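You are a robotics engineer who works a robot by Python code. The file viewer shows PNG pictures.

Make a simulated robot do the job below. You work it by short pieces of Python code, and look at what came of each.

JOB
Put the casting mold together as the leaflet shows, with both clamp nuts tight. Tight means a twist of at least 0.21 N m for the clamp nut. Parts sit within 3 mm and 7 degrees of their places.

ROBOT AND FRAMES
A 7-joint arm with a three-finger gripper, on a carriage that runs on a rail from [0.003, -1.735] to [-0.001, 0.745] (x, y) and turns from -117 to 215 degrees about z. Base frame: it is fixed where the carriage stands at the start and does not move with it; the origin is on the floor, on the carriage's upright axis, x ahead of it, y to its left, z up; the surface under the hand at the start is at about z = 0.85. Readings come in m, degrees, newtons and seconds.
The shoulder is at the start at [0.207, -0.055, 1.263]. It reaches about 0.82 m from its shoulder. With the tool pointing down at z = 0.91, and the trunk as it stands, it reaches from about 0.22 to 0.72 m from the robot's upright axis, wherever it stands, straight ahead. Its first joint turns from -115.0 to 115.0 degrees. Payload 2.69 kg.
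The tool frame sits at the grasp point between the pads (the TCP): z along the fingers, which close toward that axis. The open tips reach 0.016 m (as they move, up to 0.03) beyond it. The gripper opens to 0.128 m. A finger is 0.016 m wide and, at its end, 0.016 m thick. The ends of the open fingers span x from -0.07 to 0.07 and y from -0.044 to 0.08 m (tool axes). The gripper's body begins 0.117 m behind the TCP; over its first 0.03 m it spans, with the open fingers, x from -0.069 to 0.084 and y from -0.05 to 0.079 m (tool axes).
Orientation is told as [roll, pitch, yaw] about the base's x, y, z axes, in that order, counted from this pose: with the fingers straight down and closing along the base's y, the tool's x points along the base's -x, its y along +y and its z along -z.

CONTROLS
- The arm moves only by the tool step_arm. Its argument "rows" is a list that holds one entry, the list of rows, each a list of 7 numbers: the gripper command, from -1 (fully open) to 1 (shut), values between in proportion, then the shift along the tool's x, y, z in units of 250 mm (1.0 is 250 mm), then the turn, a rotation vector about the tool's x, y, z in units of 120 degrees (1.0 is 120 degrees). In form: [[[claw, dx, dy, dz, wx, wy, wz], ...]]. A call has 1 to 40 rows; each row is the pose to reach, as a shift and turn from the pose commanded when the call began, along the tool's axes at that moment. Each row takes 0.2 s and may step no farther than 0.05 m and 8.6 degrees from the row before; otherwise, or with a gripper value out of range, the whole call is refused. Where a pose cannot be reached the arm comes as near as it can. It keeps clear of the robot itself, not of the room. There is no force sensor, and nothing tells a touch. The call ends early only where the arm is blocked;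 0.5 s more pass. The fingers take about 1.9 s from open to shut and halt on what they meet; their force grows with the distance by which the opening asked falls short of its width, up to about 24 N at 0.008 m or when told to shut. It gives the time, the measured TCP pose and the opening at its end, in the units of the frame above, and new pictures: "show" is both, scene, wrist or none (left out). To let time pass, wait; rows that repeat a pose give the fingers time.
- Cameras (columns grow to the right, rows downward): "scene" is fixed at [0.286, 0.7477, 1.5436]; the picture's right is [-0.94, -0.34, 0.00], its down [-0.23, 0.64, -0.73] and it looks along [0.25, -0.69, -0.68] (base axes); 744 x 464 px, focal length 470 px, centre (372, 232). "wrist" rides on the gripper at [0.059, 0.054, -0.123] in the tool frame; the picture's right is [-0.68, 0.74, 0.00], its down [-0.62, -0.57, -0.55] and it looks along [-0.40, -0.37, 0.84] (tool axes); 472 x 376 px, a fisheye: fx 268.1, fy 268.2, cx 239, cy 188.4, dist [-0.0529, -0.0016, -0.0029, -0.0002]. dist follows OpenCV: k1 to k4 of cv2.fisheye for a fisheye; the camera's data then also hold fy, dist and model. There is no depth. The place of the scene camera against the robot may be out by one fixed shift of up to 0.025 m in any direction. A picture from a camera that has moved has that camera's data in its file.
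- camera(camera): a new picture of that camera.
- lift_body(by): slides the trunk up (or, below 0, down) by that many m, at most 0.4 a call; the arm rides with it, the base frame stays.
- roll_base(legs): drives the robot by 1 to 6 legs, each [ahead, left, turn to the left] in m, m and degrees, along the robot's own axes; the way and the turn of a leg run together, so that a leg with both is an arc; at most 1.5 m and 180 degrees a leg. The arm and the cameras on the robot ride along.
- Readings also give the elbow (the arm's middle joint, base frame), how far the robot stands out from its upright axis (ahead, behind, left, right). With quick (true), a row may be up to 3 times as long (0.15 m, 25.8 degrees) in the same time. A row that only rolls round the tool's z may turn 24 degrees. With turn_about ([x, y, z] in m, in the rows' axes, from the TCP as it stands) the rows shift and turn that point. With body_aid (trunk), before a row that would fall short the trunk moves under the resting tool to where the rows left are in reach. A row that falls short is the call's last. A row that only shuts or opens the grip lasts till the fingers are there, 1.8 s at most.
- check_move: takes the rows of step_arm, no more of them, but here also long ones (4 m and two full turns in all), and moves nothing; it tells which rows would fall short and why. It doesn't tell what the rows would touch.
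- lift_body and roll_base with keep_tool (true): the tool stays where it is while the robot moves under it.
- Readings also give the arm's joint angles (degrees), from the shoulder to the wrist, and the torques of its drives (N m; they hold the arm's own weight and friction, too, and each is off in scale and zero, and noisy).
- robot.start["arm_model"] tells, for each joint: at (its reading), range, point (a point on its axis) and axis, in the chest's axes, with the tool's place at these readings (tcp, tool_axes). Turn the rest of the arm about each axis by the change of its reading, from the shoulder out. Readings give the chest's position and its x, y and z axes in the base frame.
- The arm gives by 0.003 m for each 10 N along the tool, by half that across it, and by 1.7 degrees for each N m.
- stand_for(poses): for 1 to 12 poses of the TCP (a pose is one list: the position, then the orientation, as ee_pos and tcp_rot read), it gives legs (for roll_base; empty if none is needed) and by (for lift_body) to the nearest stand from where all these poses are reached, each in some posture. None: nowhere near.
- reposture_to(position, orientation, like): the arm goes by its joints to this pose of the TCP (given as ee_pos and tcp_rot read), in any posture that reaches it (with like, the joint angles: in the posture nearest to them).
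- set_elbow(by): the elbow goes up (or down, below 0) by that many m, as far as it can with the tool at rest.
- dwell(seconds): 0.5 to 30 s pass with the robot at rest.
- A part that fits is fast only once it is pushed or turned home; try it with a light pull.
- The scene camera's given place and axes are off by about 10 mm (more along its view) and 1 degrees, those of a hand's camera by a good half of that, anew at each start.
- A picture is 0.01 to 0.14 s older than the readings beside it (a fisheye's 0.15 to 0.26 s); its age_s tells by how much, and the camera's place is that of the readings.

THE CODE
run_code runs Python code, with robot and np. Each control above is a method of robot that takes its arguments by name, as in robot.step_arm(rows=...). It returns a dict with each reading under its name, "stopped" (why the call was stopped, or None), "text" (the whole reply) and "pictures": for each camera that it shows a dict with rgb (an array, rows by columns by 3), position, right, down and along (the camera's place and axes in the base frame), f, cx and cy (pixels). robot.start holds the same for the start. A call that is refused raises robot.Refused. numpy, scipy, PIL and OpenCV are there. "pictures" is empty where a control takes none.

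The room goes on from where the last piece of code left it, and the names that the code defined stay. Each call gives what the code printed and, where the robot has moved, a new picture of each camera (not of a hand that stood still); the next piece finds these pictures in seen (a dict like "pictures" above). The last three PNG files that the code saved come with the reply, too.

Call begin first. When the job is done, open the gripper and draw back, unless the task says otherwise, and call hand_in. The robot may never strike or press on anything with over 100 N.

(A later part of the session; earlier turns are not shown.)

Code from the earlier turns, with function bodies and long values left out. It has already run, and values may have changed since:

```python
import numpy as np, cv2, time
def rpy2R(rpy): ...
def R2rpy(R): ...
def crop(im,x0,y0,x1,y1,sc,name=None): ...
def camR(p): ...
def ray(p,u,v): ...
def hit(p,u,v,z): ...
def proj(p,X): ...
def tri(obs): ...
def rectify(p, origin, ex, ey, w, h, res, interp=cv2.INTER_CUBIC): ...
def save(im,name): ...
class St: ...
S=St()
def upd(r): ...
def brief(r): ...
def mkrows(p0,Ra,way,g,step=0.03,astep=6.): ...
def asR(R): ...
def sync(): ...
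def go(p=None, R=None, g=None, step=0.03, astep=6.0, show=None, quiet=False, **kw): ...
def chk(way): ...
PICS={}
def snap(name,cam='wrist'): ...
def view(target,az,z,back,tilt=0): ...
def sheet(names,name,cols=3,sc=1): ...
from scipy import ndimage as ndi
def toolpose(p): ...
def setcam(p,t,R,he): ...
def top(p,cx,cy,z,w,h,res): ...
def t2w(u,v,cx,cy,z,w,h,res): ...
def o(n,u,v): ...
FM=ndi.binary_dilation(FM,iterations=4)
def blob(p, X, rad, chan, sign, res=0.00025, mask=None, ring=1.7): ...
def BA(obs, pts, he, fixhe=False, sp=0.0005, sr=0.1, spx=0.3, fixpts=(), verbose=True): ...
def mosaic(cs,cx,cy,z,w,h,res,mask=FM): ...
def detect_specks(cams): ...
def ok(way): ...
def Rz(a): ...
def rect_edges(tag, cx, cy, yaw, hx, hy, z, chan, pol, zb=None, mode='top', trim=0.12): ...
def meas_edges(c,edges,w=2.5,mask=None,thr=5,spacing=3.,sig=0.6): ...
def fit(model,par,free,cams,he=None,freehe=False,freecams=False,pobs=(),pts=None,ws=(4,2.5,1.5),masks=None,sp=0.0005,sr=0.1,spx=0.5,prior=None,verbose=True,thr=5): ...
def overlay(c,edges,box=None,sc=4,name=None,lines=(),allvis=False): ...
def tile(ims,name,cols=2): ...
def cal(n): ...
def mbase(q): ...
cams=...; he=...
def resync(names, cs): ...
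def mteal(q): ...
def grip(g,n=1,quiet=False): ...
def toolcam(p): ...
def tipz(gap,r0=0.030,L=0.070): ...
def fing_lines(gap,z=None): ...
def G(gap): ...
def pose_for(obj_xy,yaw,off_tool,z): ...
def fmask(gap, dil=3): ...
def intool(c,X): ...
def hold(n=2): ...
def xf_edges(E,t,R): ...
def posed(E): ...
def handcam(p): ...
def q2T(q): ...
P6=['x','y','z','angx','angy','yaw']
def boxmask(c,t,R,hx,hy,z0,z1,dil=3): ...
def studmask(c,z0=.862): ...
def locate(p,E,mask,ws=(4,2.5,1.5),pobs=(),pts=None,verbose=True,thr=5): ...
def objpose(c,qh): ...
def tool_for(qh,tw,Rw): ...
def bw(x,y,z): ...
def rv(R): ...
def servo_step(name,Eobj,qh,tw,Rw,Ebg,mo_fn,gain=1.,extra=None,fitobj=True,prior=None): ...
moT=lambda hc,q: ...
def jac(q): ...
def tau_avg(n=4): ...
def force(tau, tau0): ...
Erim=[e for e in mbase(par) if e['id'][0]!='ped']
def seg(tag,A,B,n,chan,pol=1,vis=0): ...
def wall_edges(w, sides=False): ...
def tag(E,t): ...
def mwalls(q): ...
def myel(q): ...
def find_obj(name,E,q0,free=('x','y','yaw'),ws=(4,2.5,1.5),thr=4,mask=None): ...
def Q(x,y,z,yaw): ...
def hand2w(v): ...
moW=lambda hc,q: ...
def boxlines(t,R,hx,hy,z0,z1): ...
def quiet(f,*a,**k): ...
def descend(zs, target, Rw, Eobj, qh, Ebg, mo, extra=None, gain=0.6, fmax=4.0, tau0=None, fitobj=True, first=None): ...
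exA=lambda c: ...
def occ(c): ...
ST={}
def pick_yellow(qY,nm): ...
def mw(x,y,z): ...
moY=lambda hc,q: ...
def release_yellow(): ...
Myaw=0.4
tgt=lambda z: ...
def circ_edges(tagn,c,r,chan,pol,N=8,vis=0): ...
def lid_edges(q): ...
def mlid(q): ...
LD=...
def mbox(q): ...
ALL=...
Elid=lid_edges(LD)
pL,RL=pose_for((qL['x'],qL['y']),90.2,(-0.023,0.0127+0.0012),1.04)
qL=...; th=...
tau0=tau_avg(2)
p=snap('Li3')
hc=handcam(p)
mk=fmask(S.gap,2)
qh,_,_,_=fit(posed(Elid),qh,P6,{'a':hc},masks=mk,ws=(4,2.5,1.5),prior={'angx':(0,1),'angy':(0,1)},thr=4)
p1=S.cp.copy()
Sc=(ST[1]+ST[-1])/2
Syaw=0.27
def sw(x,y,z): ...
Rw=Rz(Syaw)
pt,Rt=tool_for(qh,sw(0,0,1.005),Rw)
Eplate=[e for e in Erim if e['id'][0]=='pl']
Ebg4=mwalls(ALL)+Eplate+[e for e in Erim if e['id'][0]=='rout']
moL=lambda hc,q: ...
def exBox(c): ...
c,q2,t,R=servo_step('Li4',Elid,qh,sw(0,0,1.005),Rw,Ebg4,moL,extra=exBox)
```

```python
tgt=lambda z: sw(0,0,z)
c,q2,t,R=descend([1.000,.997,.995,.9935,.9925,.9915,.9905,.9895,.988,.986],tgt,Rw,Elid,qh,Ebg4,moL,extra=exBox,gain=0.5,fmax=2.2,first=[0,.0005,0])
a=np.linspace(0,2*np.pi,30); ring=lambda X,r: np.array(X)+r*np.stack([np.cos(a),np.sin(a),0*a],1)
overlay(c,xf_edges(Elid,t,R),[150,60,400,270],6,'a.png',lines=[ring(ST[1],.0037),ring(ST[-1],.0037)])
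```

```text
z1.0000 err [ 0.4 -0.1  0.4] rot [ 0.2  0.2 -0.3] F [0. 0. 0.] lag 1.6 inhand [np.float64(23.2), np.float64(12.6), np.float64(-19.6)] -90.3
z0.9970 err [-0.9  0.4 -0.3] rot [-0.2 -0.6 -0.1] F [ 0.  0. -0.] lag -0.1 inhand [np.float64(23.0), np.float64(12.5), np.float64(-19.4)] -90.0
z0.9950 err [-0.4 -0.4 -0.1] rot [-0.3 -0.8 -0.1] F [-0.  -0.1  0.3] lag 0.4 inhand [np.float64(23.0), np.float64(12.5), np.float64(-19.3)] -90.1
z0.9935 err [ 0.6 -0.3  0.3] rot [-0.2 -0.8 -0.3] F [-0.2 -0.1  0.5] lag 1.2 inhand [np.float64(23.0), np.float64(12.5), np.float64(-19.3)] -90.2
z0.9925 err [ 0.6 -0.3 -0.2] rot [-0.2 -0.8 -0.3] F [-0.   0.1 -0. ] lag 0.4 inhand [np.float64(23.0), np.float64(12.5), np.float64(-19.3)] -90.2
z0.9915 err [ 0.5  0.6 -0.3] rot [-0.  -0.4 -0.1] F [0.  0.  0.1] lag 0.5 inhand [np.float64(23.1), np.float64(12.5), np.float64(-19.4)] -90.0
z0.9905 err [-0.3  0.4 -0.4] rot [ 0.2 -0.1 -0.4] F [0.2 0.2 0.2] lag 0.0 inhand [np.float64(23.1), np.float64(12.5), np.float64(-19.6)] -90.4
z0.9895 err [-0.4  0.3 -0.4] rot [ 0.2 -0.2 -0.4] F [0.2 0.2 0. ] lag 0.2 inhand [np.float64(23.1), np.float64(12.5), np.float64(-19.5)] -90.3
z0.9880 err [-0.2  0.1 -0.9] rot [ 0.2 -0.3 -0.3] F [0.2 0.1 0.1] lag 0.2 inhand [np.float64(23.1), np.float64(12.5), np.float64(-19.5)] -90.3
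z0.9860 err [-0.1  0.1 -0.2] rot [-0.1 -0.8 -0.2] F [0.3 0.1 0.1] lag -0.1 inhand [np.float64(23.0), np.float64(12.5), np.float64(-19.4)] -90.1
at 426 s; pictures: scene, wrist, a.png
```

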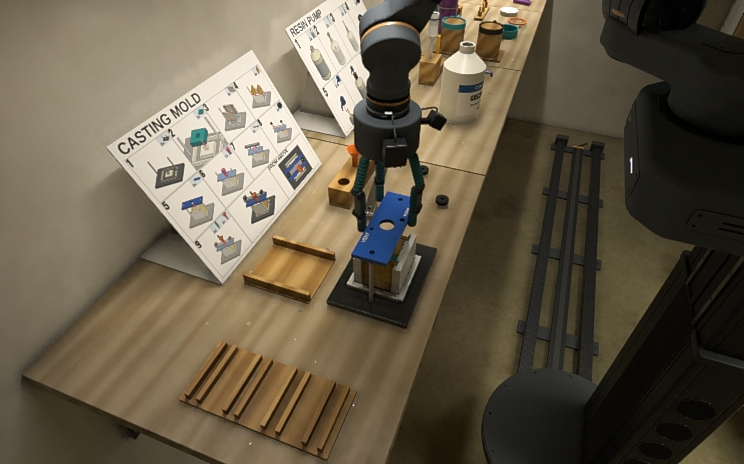

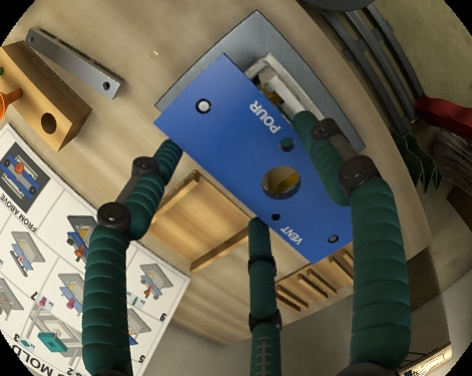

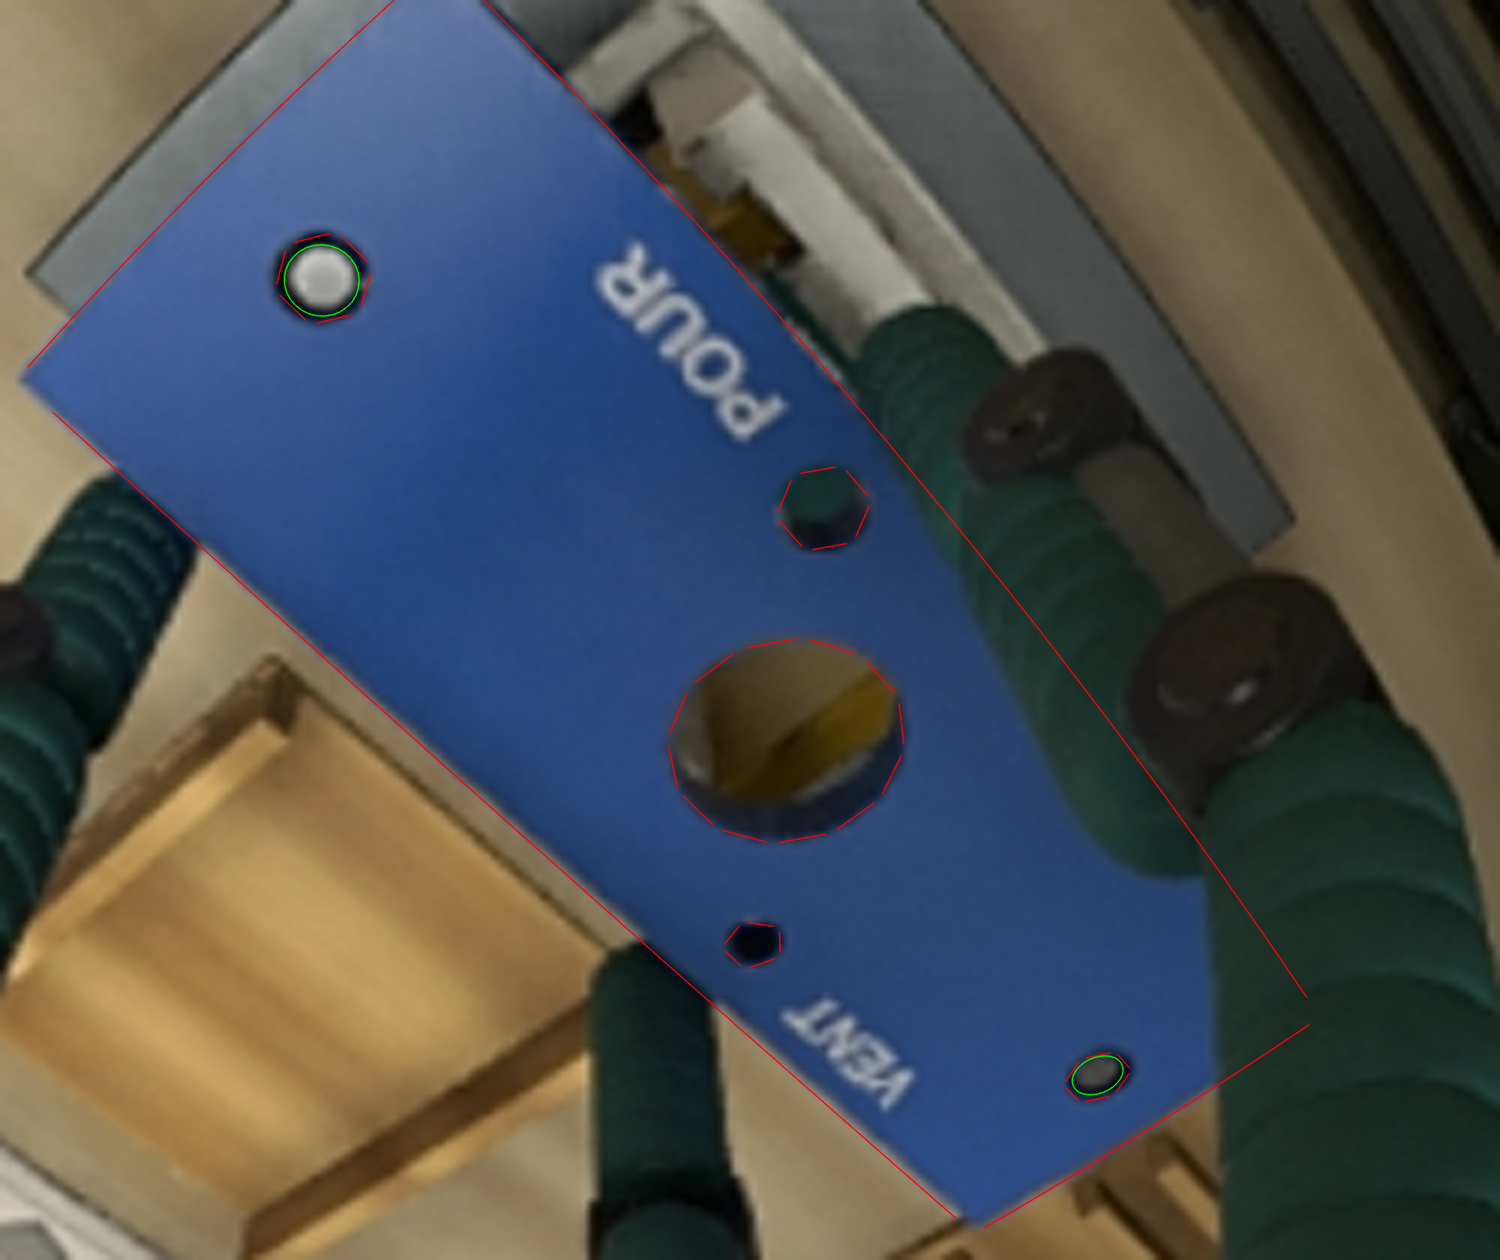

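```python
c,q2,t,R=descend([.982,.977,.972,.967,.962,.957,.952,.948,.945,.943,.9415,.9405,.9395,.9385,.9375],tgt,Rw,Elid,qh,Ebg4,moL,extra=exBox,gain=0.3,fmax=3,first=descend.e,tau0=descend.tau0)
overlay(c,Ebg4+xf_edges(Elid,t,R),[100,0,420,290],4,'a.png')
```

```text
z0.9820 err [-0.   0.3  0.5] rot [-0.4 -0.7 -0.4] F [-0.3 -0.2  1. ] lag 0.6 inhand [np.float64(23.1), np.float64(12.4), np.float64(-19.4)] -90.3
z0.9770 err [-0.1 -0.  -0.3] rot [ 0.  -0.9 -0.3] F [0.5 0.3 0. ] lag -0.1 inhand [np.float64(23.0), np.float64(12.5), np.float64(-19.3)] -90.2
z0.9720 err [-0.2 -0.1 -1.1] rot [ 0.4 -0.5 -0.2] F [ 0.6  0.4 -0.1] lag 0.1 inhand [np.float64(23.0), np.float64(12.5), np.float64(-19.5)] -90.2
z0.9670 err [ 0.  -0.1 -0.8] rot [ 0.5 -0.4 -0.3] F [ 0.4  0.4 -0.3] lag -0.6 inhand [np.float64(23.1), np.float64(12.5), np.float64(-19.5)] -90.2
z0.9620 err [-0.1 -0.4 -0.4] rot [ 0.3 -0.5 -0.3] F [0.5 0.4 0.1] lag 0.0 inhand [np.float64(23.0), np.float64(12.5), np.float64(-19.4)] -90.2
z0.9570 err [-0.2 -0.5  0.5] rot [ 0.7  0.1 -0.3] F [ 0.5  0.3 -0.1] lag 0.8 inhand [np.float64(23.1), np.float64(12.5), np.float64(-19.5)] -90.2
z0.9520 err [ 0.8 -0.2 -0.1] rot [ 0.4 -0.4 -0.2] F [0.4 0.2 0.2] lag 0.0 inhand [np.float64(23.1), np.float64(12.4), np.float64(-19.5)] -90.2
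z0.9480 err [ 0.5 -0.4 -0.3] rot [ 0.5 -0.4 -0.1] F [ 0.6  0.5 -0.4] lag 0.1 inhand [np.float64(23.1), np.float64(12.5), np.float64(-19.5)] -90.1
z0.9450 err [ 0.7 -0.4  0.8] rot [ 0.4 -0.3 -0.1] F [ 0.9  0.5 -0.3] lag 0.8 inhand [np.float64(23.1), np.float64(12.5), np.float64(-19.5)] -90.1
z0.9430 err [ 0.4 -0.1 -0.7] rot [ 0.4 -0.3 -0.1] F [ 0.8  0.5 -0.2] lag -0.3 inhand [np.float64(23.1), np.float64(12.5), np.float64(-19.5)] -90.0
z0.9415 err [-0.6 -0.3  0.6] rot [ 0.6 -0.2 -0.1] F [0.7 0.7 1.3] lag 1.6 inhand [np.float64(23.1), np.float64(12.5), np.float64(-19.6)] -90.0
z0.9405 err [-0.8  0.4  0.7] rot [ 0.5 -0.3 -0.1] F [ 1.1 -0.2  2.8] lag 1.0 inhand [np.float64(23.0), np.float64(12.5), np.float64(-19.5)] -90.0
z0.9395 err [-0.6  0.6  1.6] rot [ 0.5 -0.3 -0.1] F [-0.7 -0.3  5.4] lag 1.9 inhand [np.float64(23.1), np.float64(12.5), np.float64(-19.5)] -90.0
contact
at 442 s; pictures: scene, wrist, a.png
```

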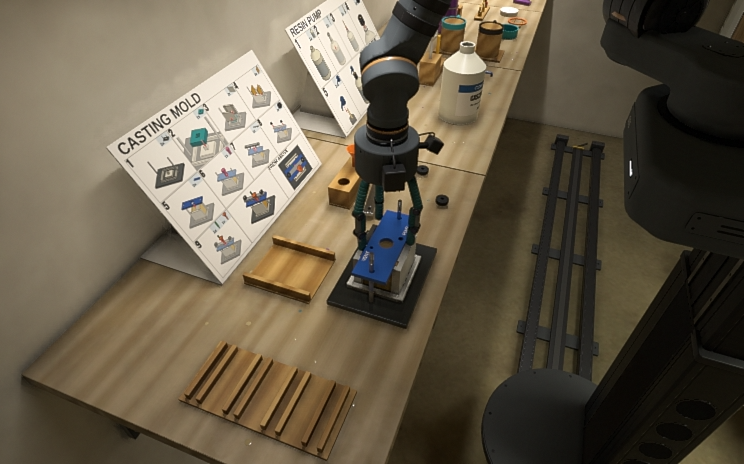

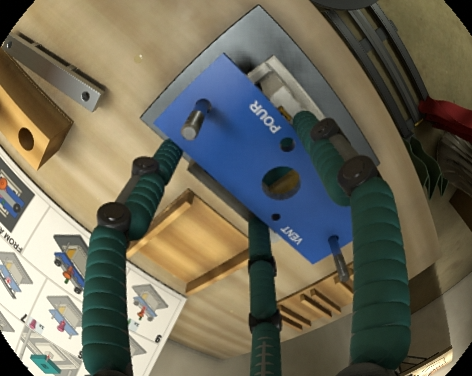

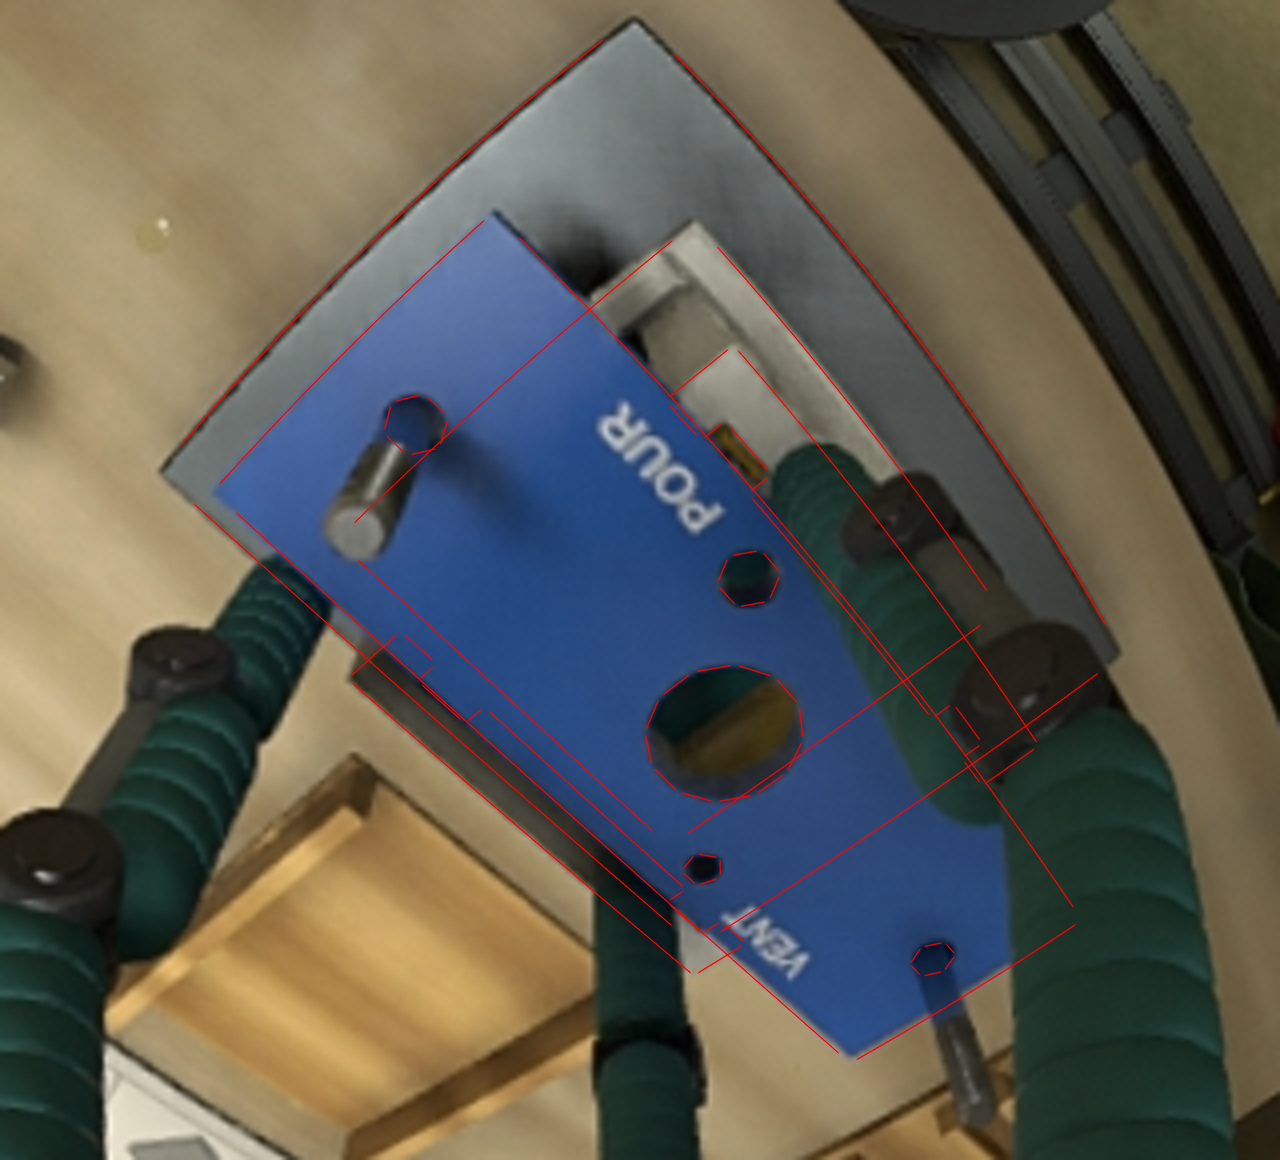

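```python
go(S.cp+[0,0,0.0025]); print(force(tau_avg(2),descend.tau0).round(1))
grip(G(0.090),2); grip(G(0.104),2)
p1=S.cp.copy(); p1[2]=0.99; go(p1,step=0.006); p1[2]=1.05; go(p1); grip(-1,2)
hold(); snap('J0')
vs=[((.56,-.10),45,1.02,0.0,0),((.60,-.08),0,1.02,0.0,0),((.50,-.14),0,0.99,0.0,0),((.58,-.12),-50,1.02,0.0,0),((.56,-.08),-90,1.02,0.0,0),((.47,-.10),-90,0.99,0.0,0),((.58,-.18),80,1.02,0.0,0)]
go([0.52,0.02,1.05])
for i,v in enumerate(vs):
    p_,R_=view(*v)
    if i==6: go([0.55,-0.12,1.03],30)
    if not ok([(p_,R_)]): continue
    r=go(p_,R_); hold()
    if r['stopped']: break
    snap('J%d'%(i+1))
sheet([n for n in PICS if n[0]=='J'],'b.png')
```

```text
t442.7 p [0.4945, 0.1551, 0.9608] rot [-0.1, 0.1, 90.3] gap 0.085 err [-0.9  2.6 -0.5] [ 0.1 -0.2  0.1] q [42.6, -77.8, 56.4, 98.1, -7.8, 29.6, -62.3]
[ 0.5  0.1  1.4  0.   0.1 -0. ]
g -0.40625 gap 0.0895 p [0.4945 0.1551 0.9609] t 444.1
g -0.625 gap 0.1036 p [0.4946 0.1551 0.9609] t 445.1
t446.4 p [0.4958, 0.1528, 0.9902] rot [-0.2, 0.2, 90.4] gap 0.1036 err [0.4 0.3 0.2] [-0.  -0.3  0.2] q [42.3, -77.3, 51.6, 99.7, -8.9, 33.4, -63.5]
t447.3 p [0.4965, 0.1523, 1.0477] rot [-0.2, 0.1, 90.3] gap 0.1036 err [ 1.1 -0.2 -2.3] [ 0.1 -0.3  0.1] q [40.8, -75.5, 42.4, 101.1, -11.2, 42.4, -66.5]
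g -1 gap 0.1277 p [0.4961 0.1523 1.0475] t 448.2
t450.3 p [0.52, 0.0199, 1.0515] rot [-0.1, 0.1, 90.3] gap 0.1277 err [ 0.  -0.1  1.5] [ 0.1 -0.2  0.1] q [50.6, -67.0, 40.7, 104.3, -10.6, 40.7, -84.3]
t451.8 p [0.559, -0.0987, 1.0205] rot [0.0, -0.1, 87.8] gap 0.1277 err [-1.   1.3  0.5] [ 0.1 -0.   0.2] q [55.6, -55.0, 50.0, 92.9, -11.2, 43.2, -99.7]
t454.3 p [0.6013, -0.0795, 1.0205] rot [0.1, 0.1, 42.5] gap 0.1277 err [1.3 0.5 0.5] [ 0.   0.1 -0.1] q [47.0, -47.2, 53.5, 84.3, -13.0, 49.3, -55.4]
t456.3 p [0.5002, -0.1381, 0.9889] rot [-0.1, -0.1, 42.9] gap 0.1277 err [ 0.2  1.9 -1.1] [-0.  -0.1  0.3] q [65.0, -60.3, 50.4, 104.1, -7.4, 29.4, -55.2]
t459.1 p [0.581, -0.1198, 1.0193] rot [0.1, 0.0, -7.6] gap 0.1277 err [ 1.   0.2 -0.7] [ 0.1 -0.  -0.2] q [51.6, -47.2, 52.1, 88.3, -11.7, 45.8, -9.1]
t461.4 p [0.5603, -0.0783, 1.0206] rot [-0.1, -0.3, -47.5] gap 0.1277 err [0.3 1.7 0.6] [-0.3 -0.1 -0.1] q [50.8, -52.1, 47.8, 96.9, -10.9, 40.8, 38.4]
t463.3 p [0.47, -0.0991, 0.9907] rot [0.0, -0.4, -47.3] gap 0.1277 err [0.  0.9 0.7] [-0.3 -0.3  0.1] q [61.6, -62.4, 45.2, 116.8, -5.7, 20.5, 43.4]
t466.7 p [0.5499, -0.1188, 1.0295] rot [0.0, 0.0, 30.3] gap 0.1277 err [-0.1  1.2 -0.5] [-0.  -0.   0.3] q [54.0, -50.1, 46.4, 97.2, -11.0, 42.3, -45.3]
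t470.4 p [0.5805, -0.1801, 1.0212] rot [-0.1, 0.0, 122.9] gap 0.1277 err [ 0.5 -0.1  1.2] [ 0.1 -0.1  0.3] q [55.6, -44.5, 54.2, 82.2, -13.2, 50.7, -147.6]
at 471 s; pictures: scene, wrist, b.png
```

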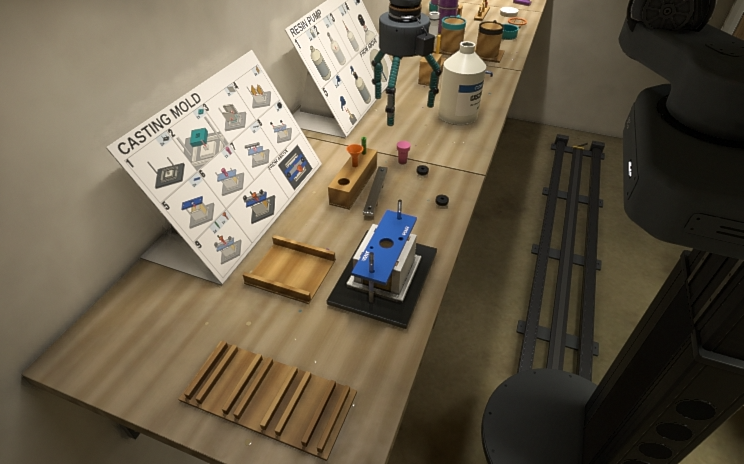

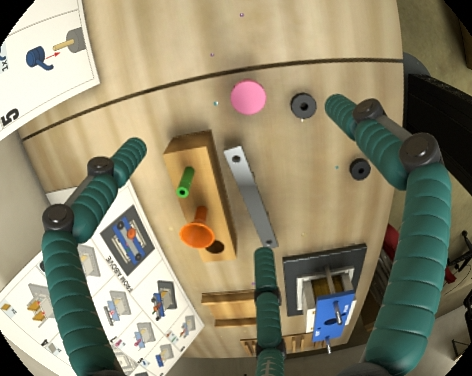

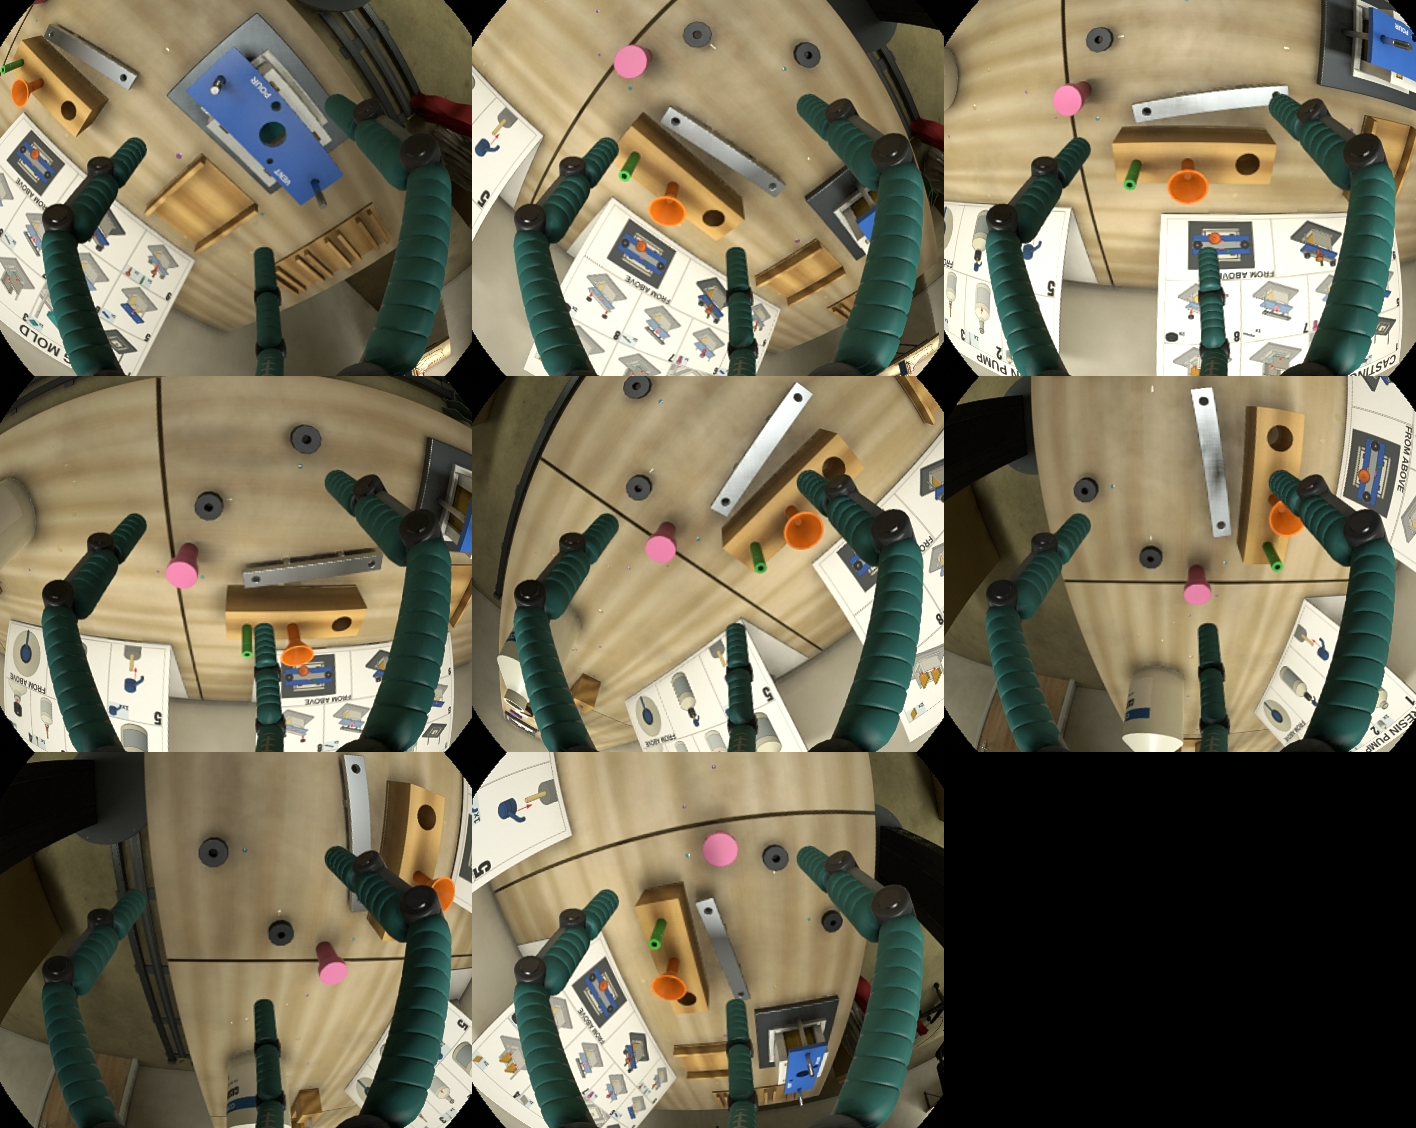

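```python
cj={n:cal(n) for n in PICS if n[0]=='J' and n!='J0'}
O={'pink':[('J1',159,61),('J2',123,100),('J4',188,172),('J7',248,97)],
'n1':[('J1',225,35),('J2',155,40),('J4',167,112),('J7',303,106)],
'n2':[('J1',335,55),('J4',165,11),('J7',360,170),('J6',213,101)],
'b1':[('J1',203,121),('J2',203,111),('J4',253,125),('J7',236,159)],
'b2':[('J1',300,186),('J4',326,21),('J5',259,25)],
'fun':[('J1',195,210),('J2',244,187),('J4',331,155),('J7',197,235)],
'vent':[('J1',153,175),('J2',185,185),('J4',289,191),('J7',182,192)]}
PX={}
for k,v in O.items():
    X,e=tri([(cj[n],u,w) for n,u,w in v]); PX[k]=X; print(k,X.round(4),np.abs(e).max())
def side(c,X,w,z0,z1,res):
    d=np.array(X)-c['position']; d[2]=0; d/=np.linalg.norm(d); r_=np.cross(d,[0,0,1])
    return rectify(c,np.array([X[0],X[1],z1])-r_*w/2,r_,[0,0,-1],w,z1-z0,res)
tile([side(cj[n],PX['pink'],.06,.83,.93,.0002) for n in ['J3','J5','J6']]+[side(cams['C0'],PX['pink'],.06,.83,.93,.0002),side(cams['D0'],PX['pink'],.06,.83,.93,.0002)]+[side(cj[n],PX['fun'],.06,.86,.96,.0002) for n in ['J3','J7']]+[side(cj[n],PX['vent'],.06,.86,.96,.0002) for n in ['J3','J7','J4']],'a.png',5)
tile([top(cj[n],.61,-.085,.866,.22,.14,.0003) for n in ['J2','J3','J5','J1']],'b.png')
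```

```text
pink [ 0.5722 -0.2029  0.8985] 1.4
n1 [ 0.5134 -0.1749  0.8617] 1.3
n2 [ 0.4396 -0.0803  0.8631] 1.3
b1 [ 0.599  -0.1236  0.8691] 0.8
b2 [0.5753 0.0185 0.8708] 1.0
fun [ 0.6483 -0.0786  0.9444] 1.1
vent [ 0.649  -0.1332  0.9406] 1.5
at 471 s; pictures: a.png, b.png
```

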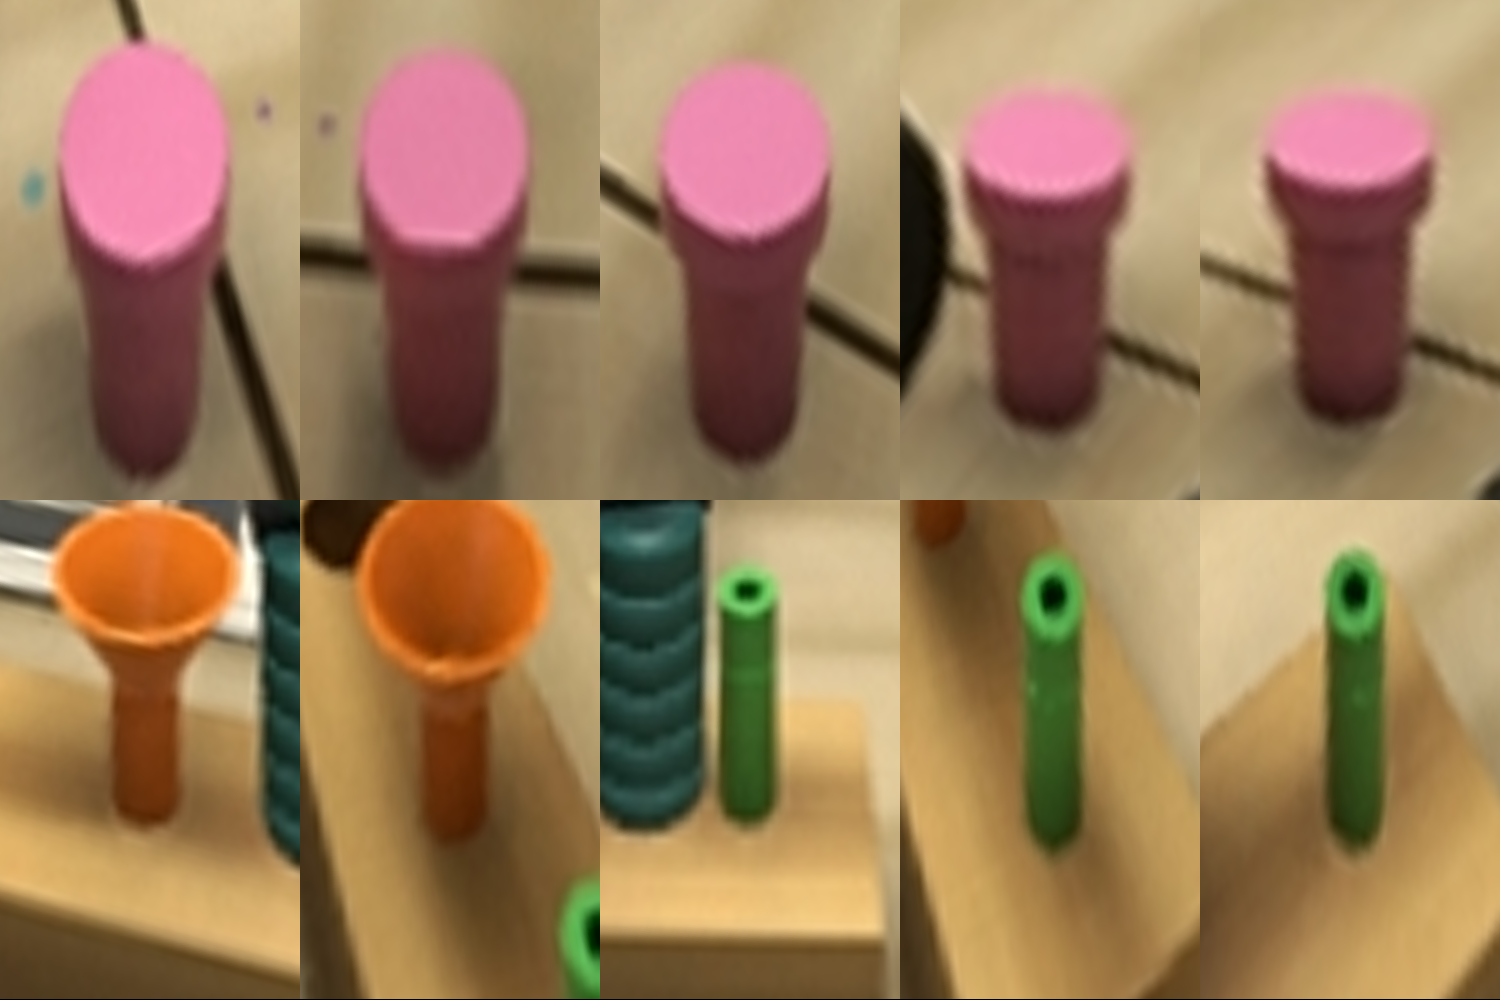

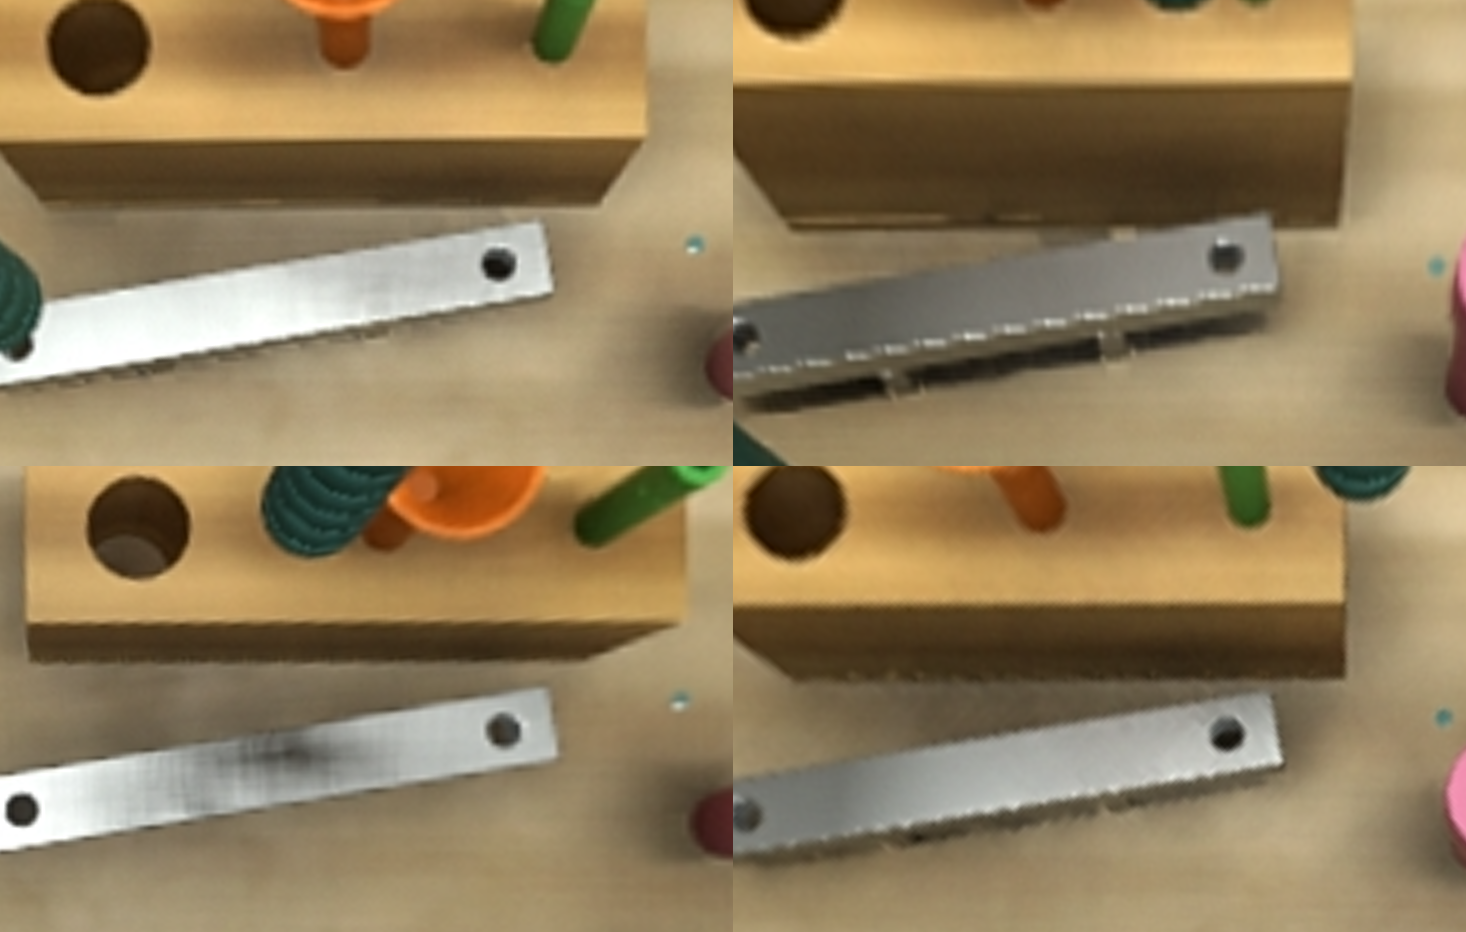

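```python
PK=(.6,0,.4)
def mpink(q): return circ_edges('pk',[q['x'],q['y'],q['z']],q['r'],(0,0,1),1,14)
qP=dict(x=.5722,y=-.2029,z=.8985,r=.0165)
def mpink(q): return circ_edges('pk',[q['x'],q['y'],q['z']],q['r'],PK,1,12)
qP,_,_,_=fit(mpink,qP,list(qP),cj,masks=FM,ws=(3,2,1.5))
Epink=circ_edges('pk',[0,0,0],qP['r'],PK,1,14)
grip(G(0.052))
qP=Q(qP['x'],qP['y'],qP['z'],0)
go([qP['x'],qP['y'],1.0],45); go([qP['x'],qP['y'],0.955],45); hold(4)
c,qP,th=find_obj('P1',Epink,qP,free=('x','y'))
overlay(c,posed(Epink)(qP),[120,60,380,270],4,'a.png')
```

```text
edges 122 med px 0.31 x=572.79(0.10) y=-202.94(0.10) z=900.55(0.19) r=16.52(0.06)
g 0.1875 gap 0.0524 p [ 0.5806 -0.1799  1.0207] t 472.3
t475.3 p [0.5736, -0.2024, 0.9997] rot [-0.1, -0.1, 45.1] gap 0.0524 err [ 0.8  0.5 -0.3] [ 0.  -0.1  0.1] q [56.1, -41.9, 57.6, 82.1, -11.9, 46.7, -71.6]
t476.2 p [0.5717, -0.2023, 0.956] rot [-0.2, -0.2, 45.2] gap 0.0524 err [-1.1  0.6  1. ] [ 0.  -0.3  0.2] q [55.6, -41.4, 63.9, 80.6, -10.4, 41.1, -70.3]
edges 26 med px 0.24 x=572.40(0.13) y=-202.79(0.13)
P1 in hand [ -0.7  -0.5 -55.1] rel yaw [  0.    0.2 -45.2]
at 477 s; pictures: scene, wrist, a.png
```

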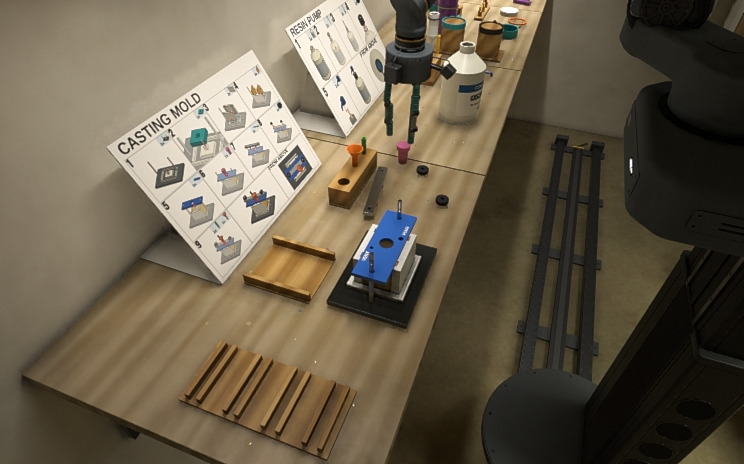

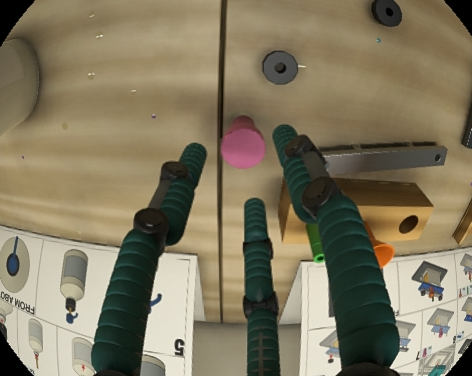

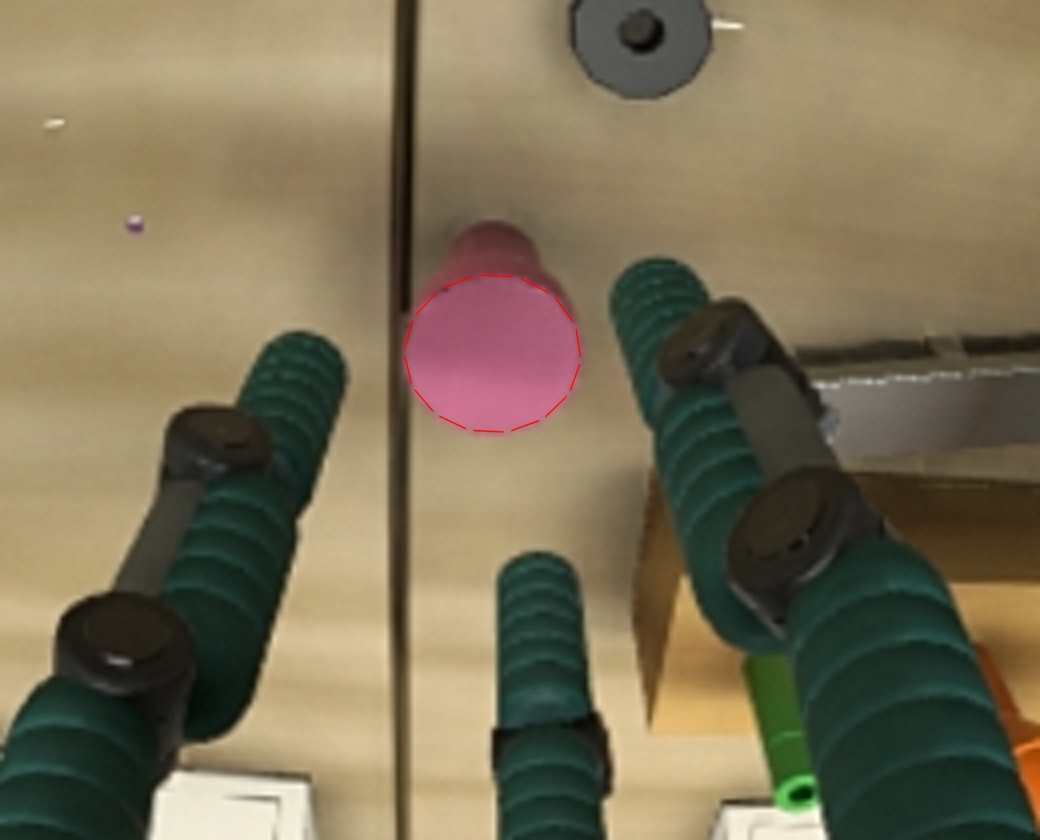

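```python
def center_on(nm,E,q,want,tol=0.0005,n=5,free=('x','y'),gain=0.7,**kw):
    for it in range(n):
        c,q,th=find_obj(nm,E,q,free=free,**kw)
        e=th-want
        assert np.abs(e[:2]).max()<0.004
        if np.hypot(e[0],e[1])<tol or it==n-1: break
        go(S.cp+hand2w(e*[1,1,0])*gain,quiet=True); hold()
    return c,q,th
p1=S.cp.copy(); p1[2]=0.9213; go(p1,step=0.008); hold()
c,qP,th=center_on('P2',Epink,qP,np.array([0,0,-.0208]))
tau0=tau_avg(2)
for gp in (0.044,0.038,0.034,0.030,0.022): grip(G(gp))
print(force(tau_avg(2),tau0).round(2))
p1=S.cp.copy(); p1[2]=0.95; go(p1,step=0.008); hold()
p=snap('P3'); hc=handcam(p); mk=fmask(S.gap,1)
qh=Q(0,0,th[2],0)
qh,_,_,_=fit(posed(Epink),qh,['x','y'],{'a':hc},masks=mk,ws=(3,2,1.5),thr=4)
t,R=q2T(qh)
overlay(hc,posed(Epink)(qh),[190,90,310,220],9,'a.png',lines=[ring(t+[0,0,-.01],.0165),ring(t+[0,0,-.05],.011)])
```

```text
t478.5 p [0.5734, -0.2031, 0.9228] rot [-0.2, -0.2, 45.2] gap 0.0524 err [ 0.6 -0.2  1.5] [ 0.  -0.3  0.2] q [54.9, -40.4, 69.1, 78.3, -9.4, 37.6, -69.7]
edges 31 med px 0.2 x=573.33(0.10) y=-202.58(0.11)
P2 in hand [ -0.5  -0.3 -22.6] rel yaw [  0.    0.2 -45.2]
edges 29 med px 0.22 x=573.37(0.10) y=-202.60(0.11)
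P2 in hand [ -0.5  -0.3 -22.6] rel yaw [  0.    0.2 -45.2]
edges 28 med px 0.25 x=573.39(0.10) y=-202.51(0.12)
P2 in hand [ -0.4  -0.3 -22.6] rel yaw [  0.    0.2 -45.2]
edges 29 med px 0.38 x=573.37(0.11) y=-202.17(0.11)
P2 in hand [ -0.2   0.7 -21.3] rel yaw [  0.1   0.3 -45.2]
edges 30 med px 0.5 x=573.67(0.12) y=-203.04(0.12)
P2 in hand [  0.9   0.1 -21.7] rel yaw [  0.1   0.3 -45.2]
g 0.3125 gap 0.0445 p [ 0.5728 -0.2038  0.9223] t 483.6
g 0.40625 gap 0.0384 p [ 0.5728 -0.2038  0.9223] t 484.2
g 0.46875 gap 0.0343 p [ 0.5727 -0.2038  0.9223] t 484.8
g 0.53125 gap 0.0334 p [ 0.5727 -0.2038  0.9223] t 485.4
g 0.65625 gap 0.0334 p [ 0.5727 -0.2038  0.9223] t 486.0
[-0.27 -0.09 -0.29 -0.05 -0.03 -0.01]
t487.8 p [0.5718, -0.2025, 0.9509] rot [-0.2, -0.2, 45.2] gap 0.0334 err [-0.2  1.4  0.9] [ 0.  -0.3  0.2] q [55.2, -40.7, 64.6, 80.7, -10.1, 40.2, -70.4]
edges 8 med px 0.2 x=-0.48(0.24) y=-0.72(0.21)
at 488 s; pictures: scene, wrist, a.png
```

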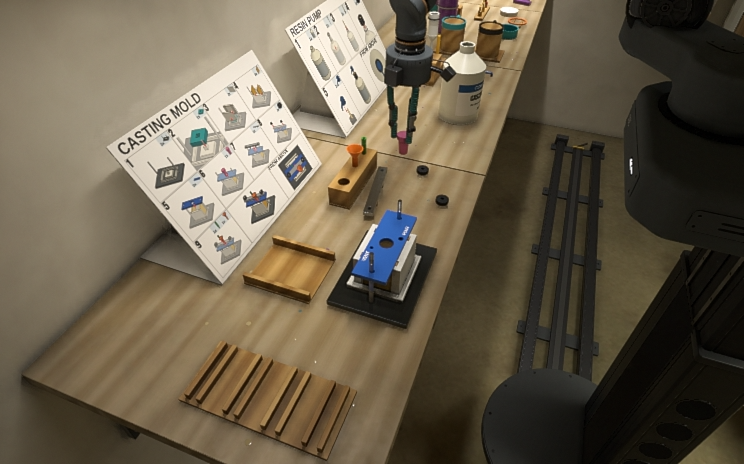

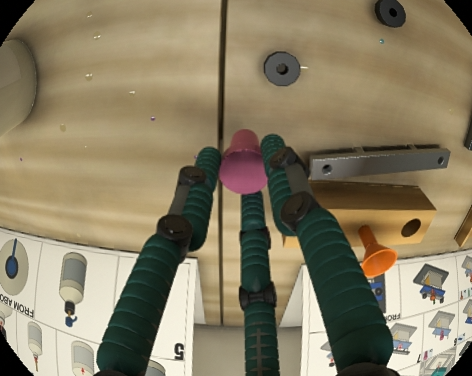

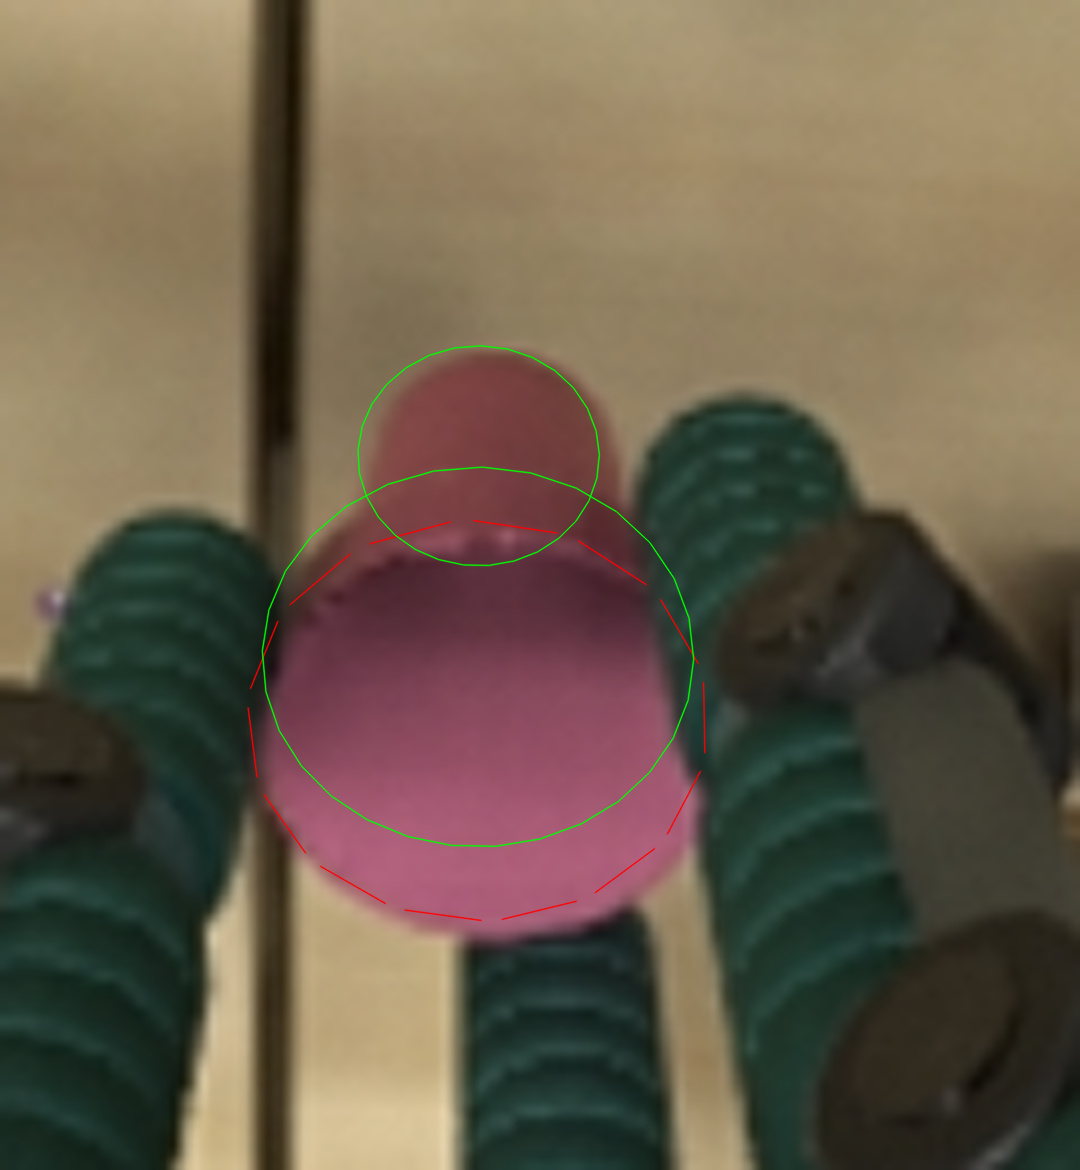

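```python
qh=Q(0,0,-.0205,0)
t,R=q2T(qh)
overlay(hc,posed(Epink)(qh),[190,90,310,220],7,'b.png',lines=[ring(t+[0,0,-.01],.0165),ring(t+[0,0,-.05],.011)])
p1=S.cp.copy(); p1[2]=1.08; go(p1)
go(sw(0,0,1.08),45); go(sw(0,0,1.03),45,step=0.015); hold()
snap('P4')
def cylmask(c,t,r,z0,z1,dil=2):
    m=np.zeros(c['rgb'].shape[:2],np.uint8)
    X=np.vstack([ring(np.array(t)+[0,0,z],r) for z in (z0,z1)])
    cv2.fillConvexPoly(m,cv2.convexHull(np.clip(proj(c,X),-500,1000).astype(np.int32)),1)
    return ndi.binary_dilation(m>0,iterations=dil)
moP=lambda hc,q: cylmask(hc,q2T(q)[0],.017,-.01,0)|cylmask(hc,q2T(q)[0],.0125,-.05,0)
cl={'J0':cal('J0'),'P4':cal('P4')}
ml={'J0':FM|studmask(cl['J0'],.939),'P4':fmask(S.gap)|studmask(cl['P4'],.939)|moP(handcam(PICS['P4']),qh)}
qL=Q(*sw(0,0,.939),Syaw)
qL,_,cl,_=fit(lambda q:posed(Elid)(q)+Eplate,qL,P6,cl,he=he,freecams=True,masks=ml,ws=(3,2,1.5),thr=4)
print('lid in stud frame',(Rz(Syaw).T@(q2T(qL)[0]-sw(0,0,0))*1e3).round(2))
overlay(cl['P4'],posed(Elid)(qL)+Eplate,[90,0,420,250],4,'a.png')
```

```text
t489.7 p [0.5707, -0.2025, 1.0805] rot [-0.2, -0.2, 45.2] gap 0.0334 err [-1.3  1.4  0.5] [ 0.  -0.3  0.2] q [54.3, -39.6, 45.9, 83.1, -15.8, 59.5, -76.1]
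t492.8 p [0.4798, 0.1755, 1.0781] rot [-0.2, -0.2, 45.2] gap 0.0334 err [-2.9  0.1 -1.9] [ 0.  -0.3  0.2] q [35.3, -73.7, 36.4, 105.0, -11.7, 44.6, -18.4]
t494.0 p [0.4809, 0.1773, 1.03] rot [-0.2, -0.2, 45.2] gap 0.0334 err [-1.8  1.9  0. ] [ 0.  -0.3  0.2] q [36.4, -74.9, 43.5, 104.7, -9.5, 36.7, -16.1]
edges 167 med px 0.12 x=482.25(0.20) y=176.13(0.17) z=941.41(0.36) angx=0.05(0.24) angy=0.90(0.58) yaw=0.35(0.12)
pose rms [0.32 0.78 0.79 0.11 0.06 0.01]
lid in stud frame [-4.1000e-01  7.3000e-01  9.4141e+02]
at 494 s; pictures: scene, wrist, b.png, a.png
```

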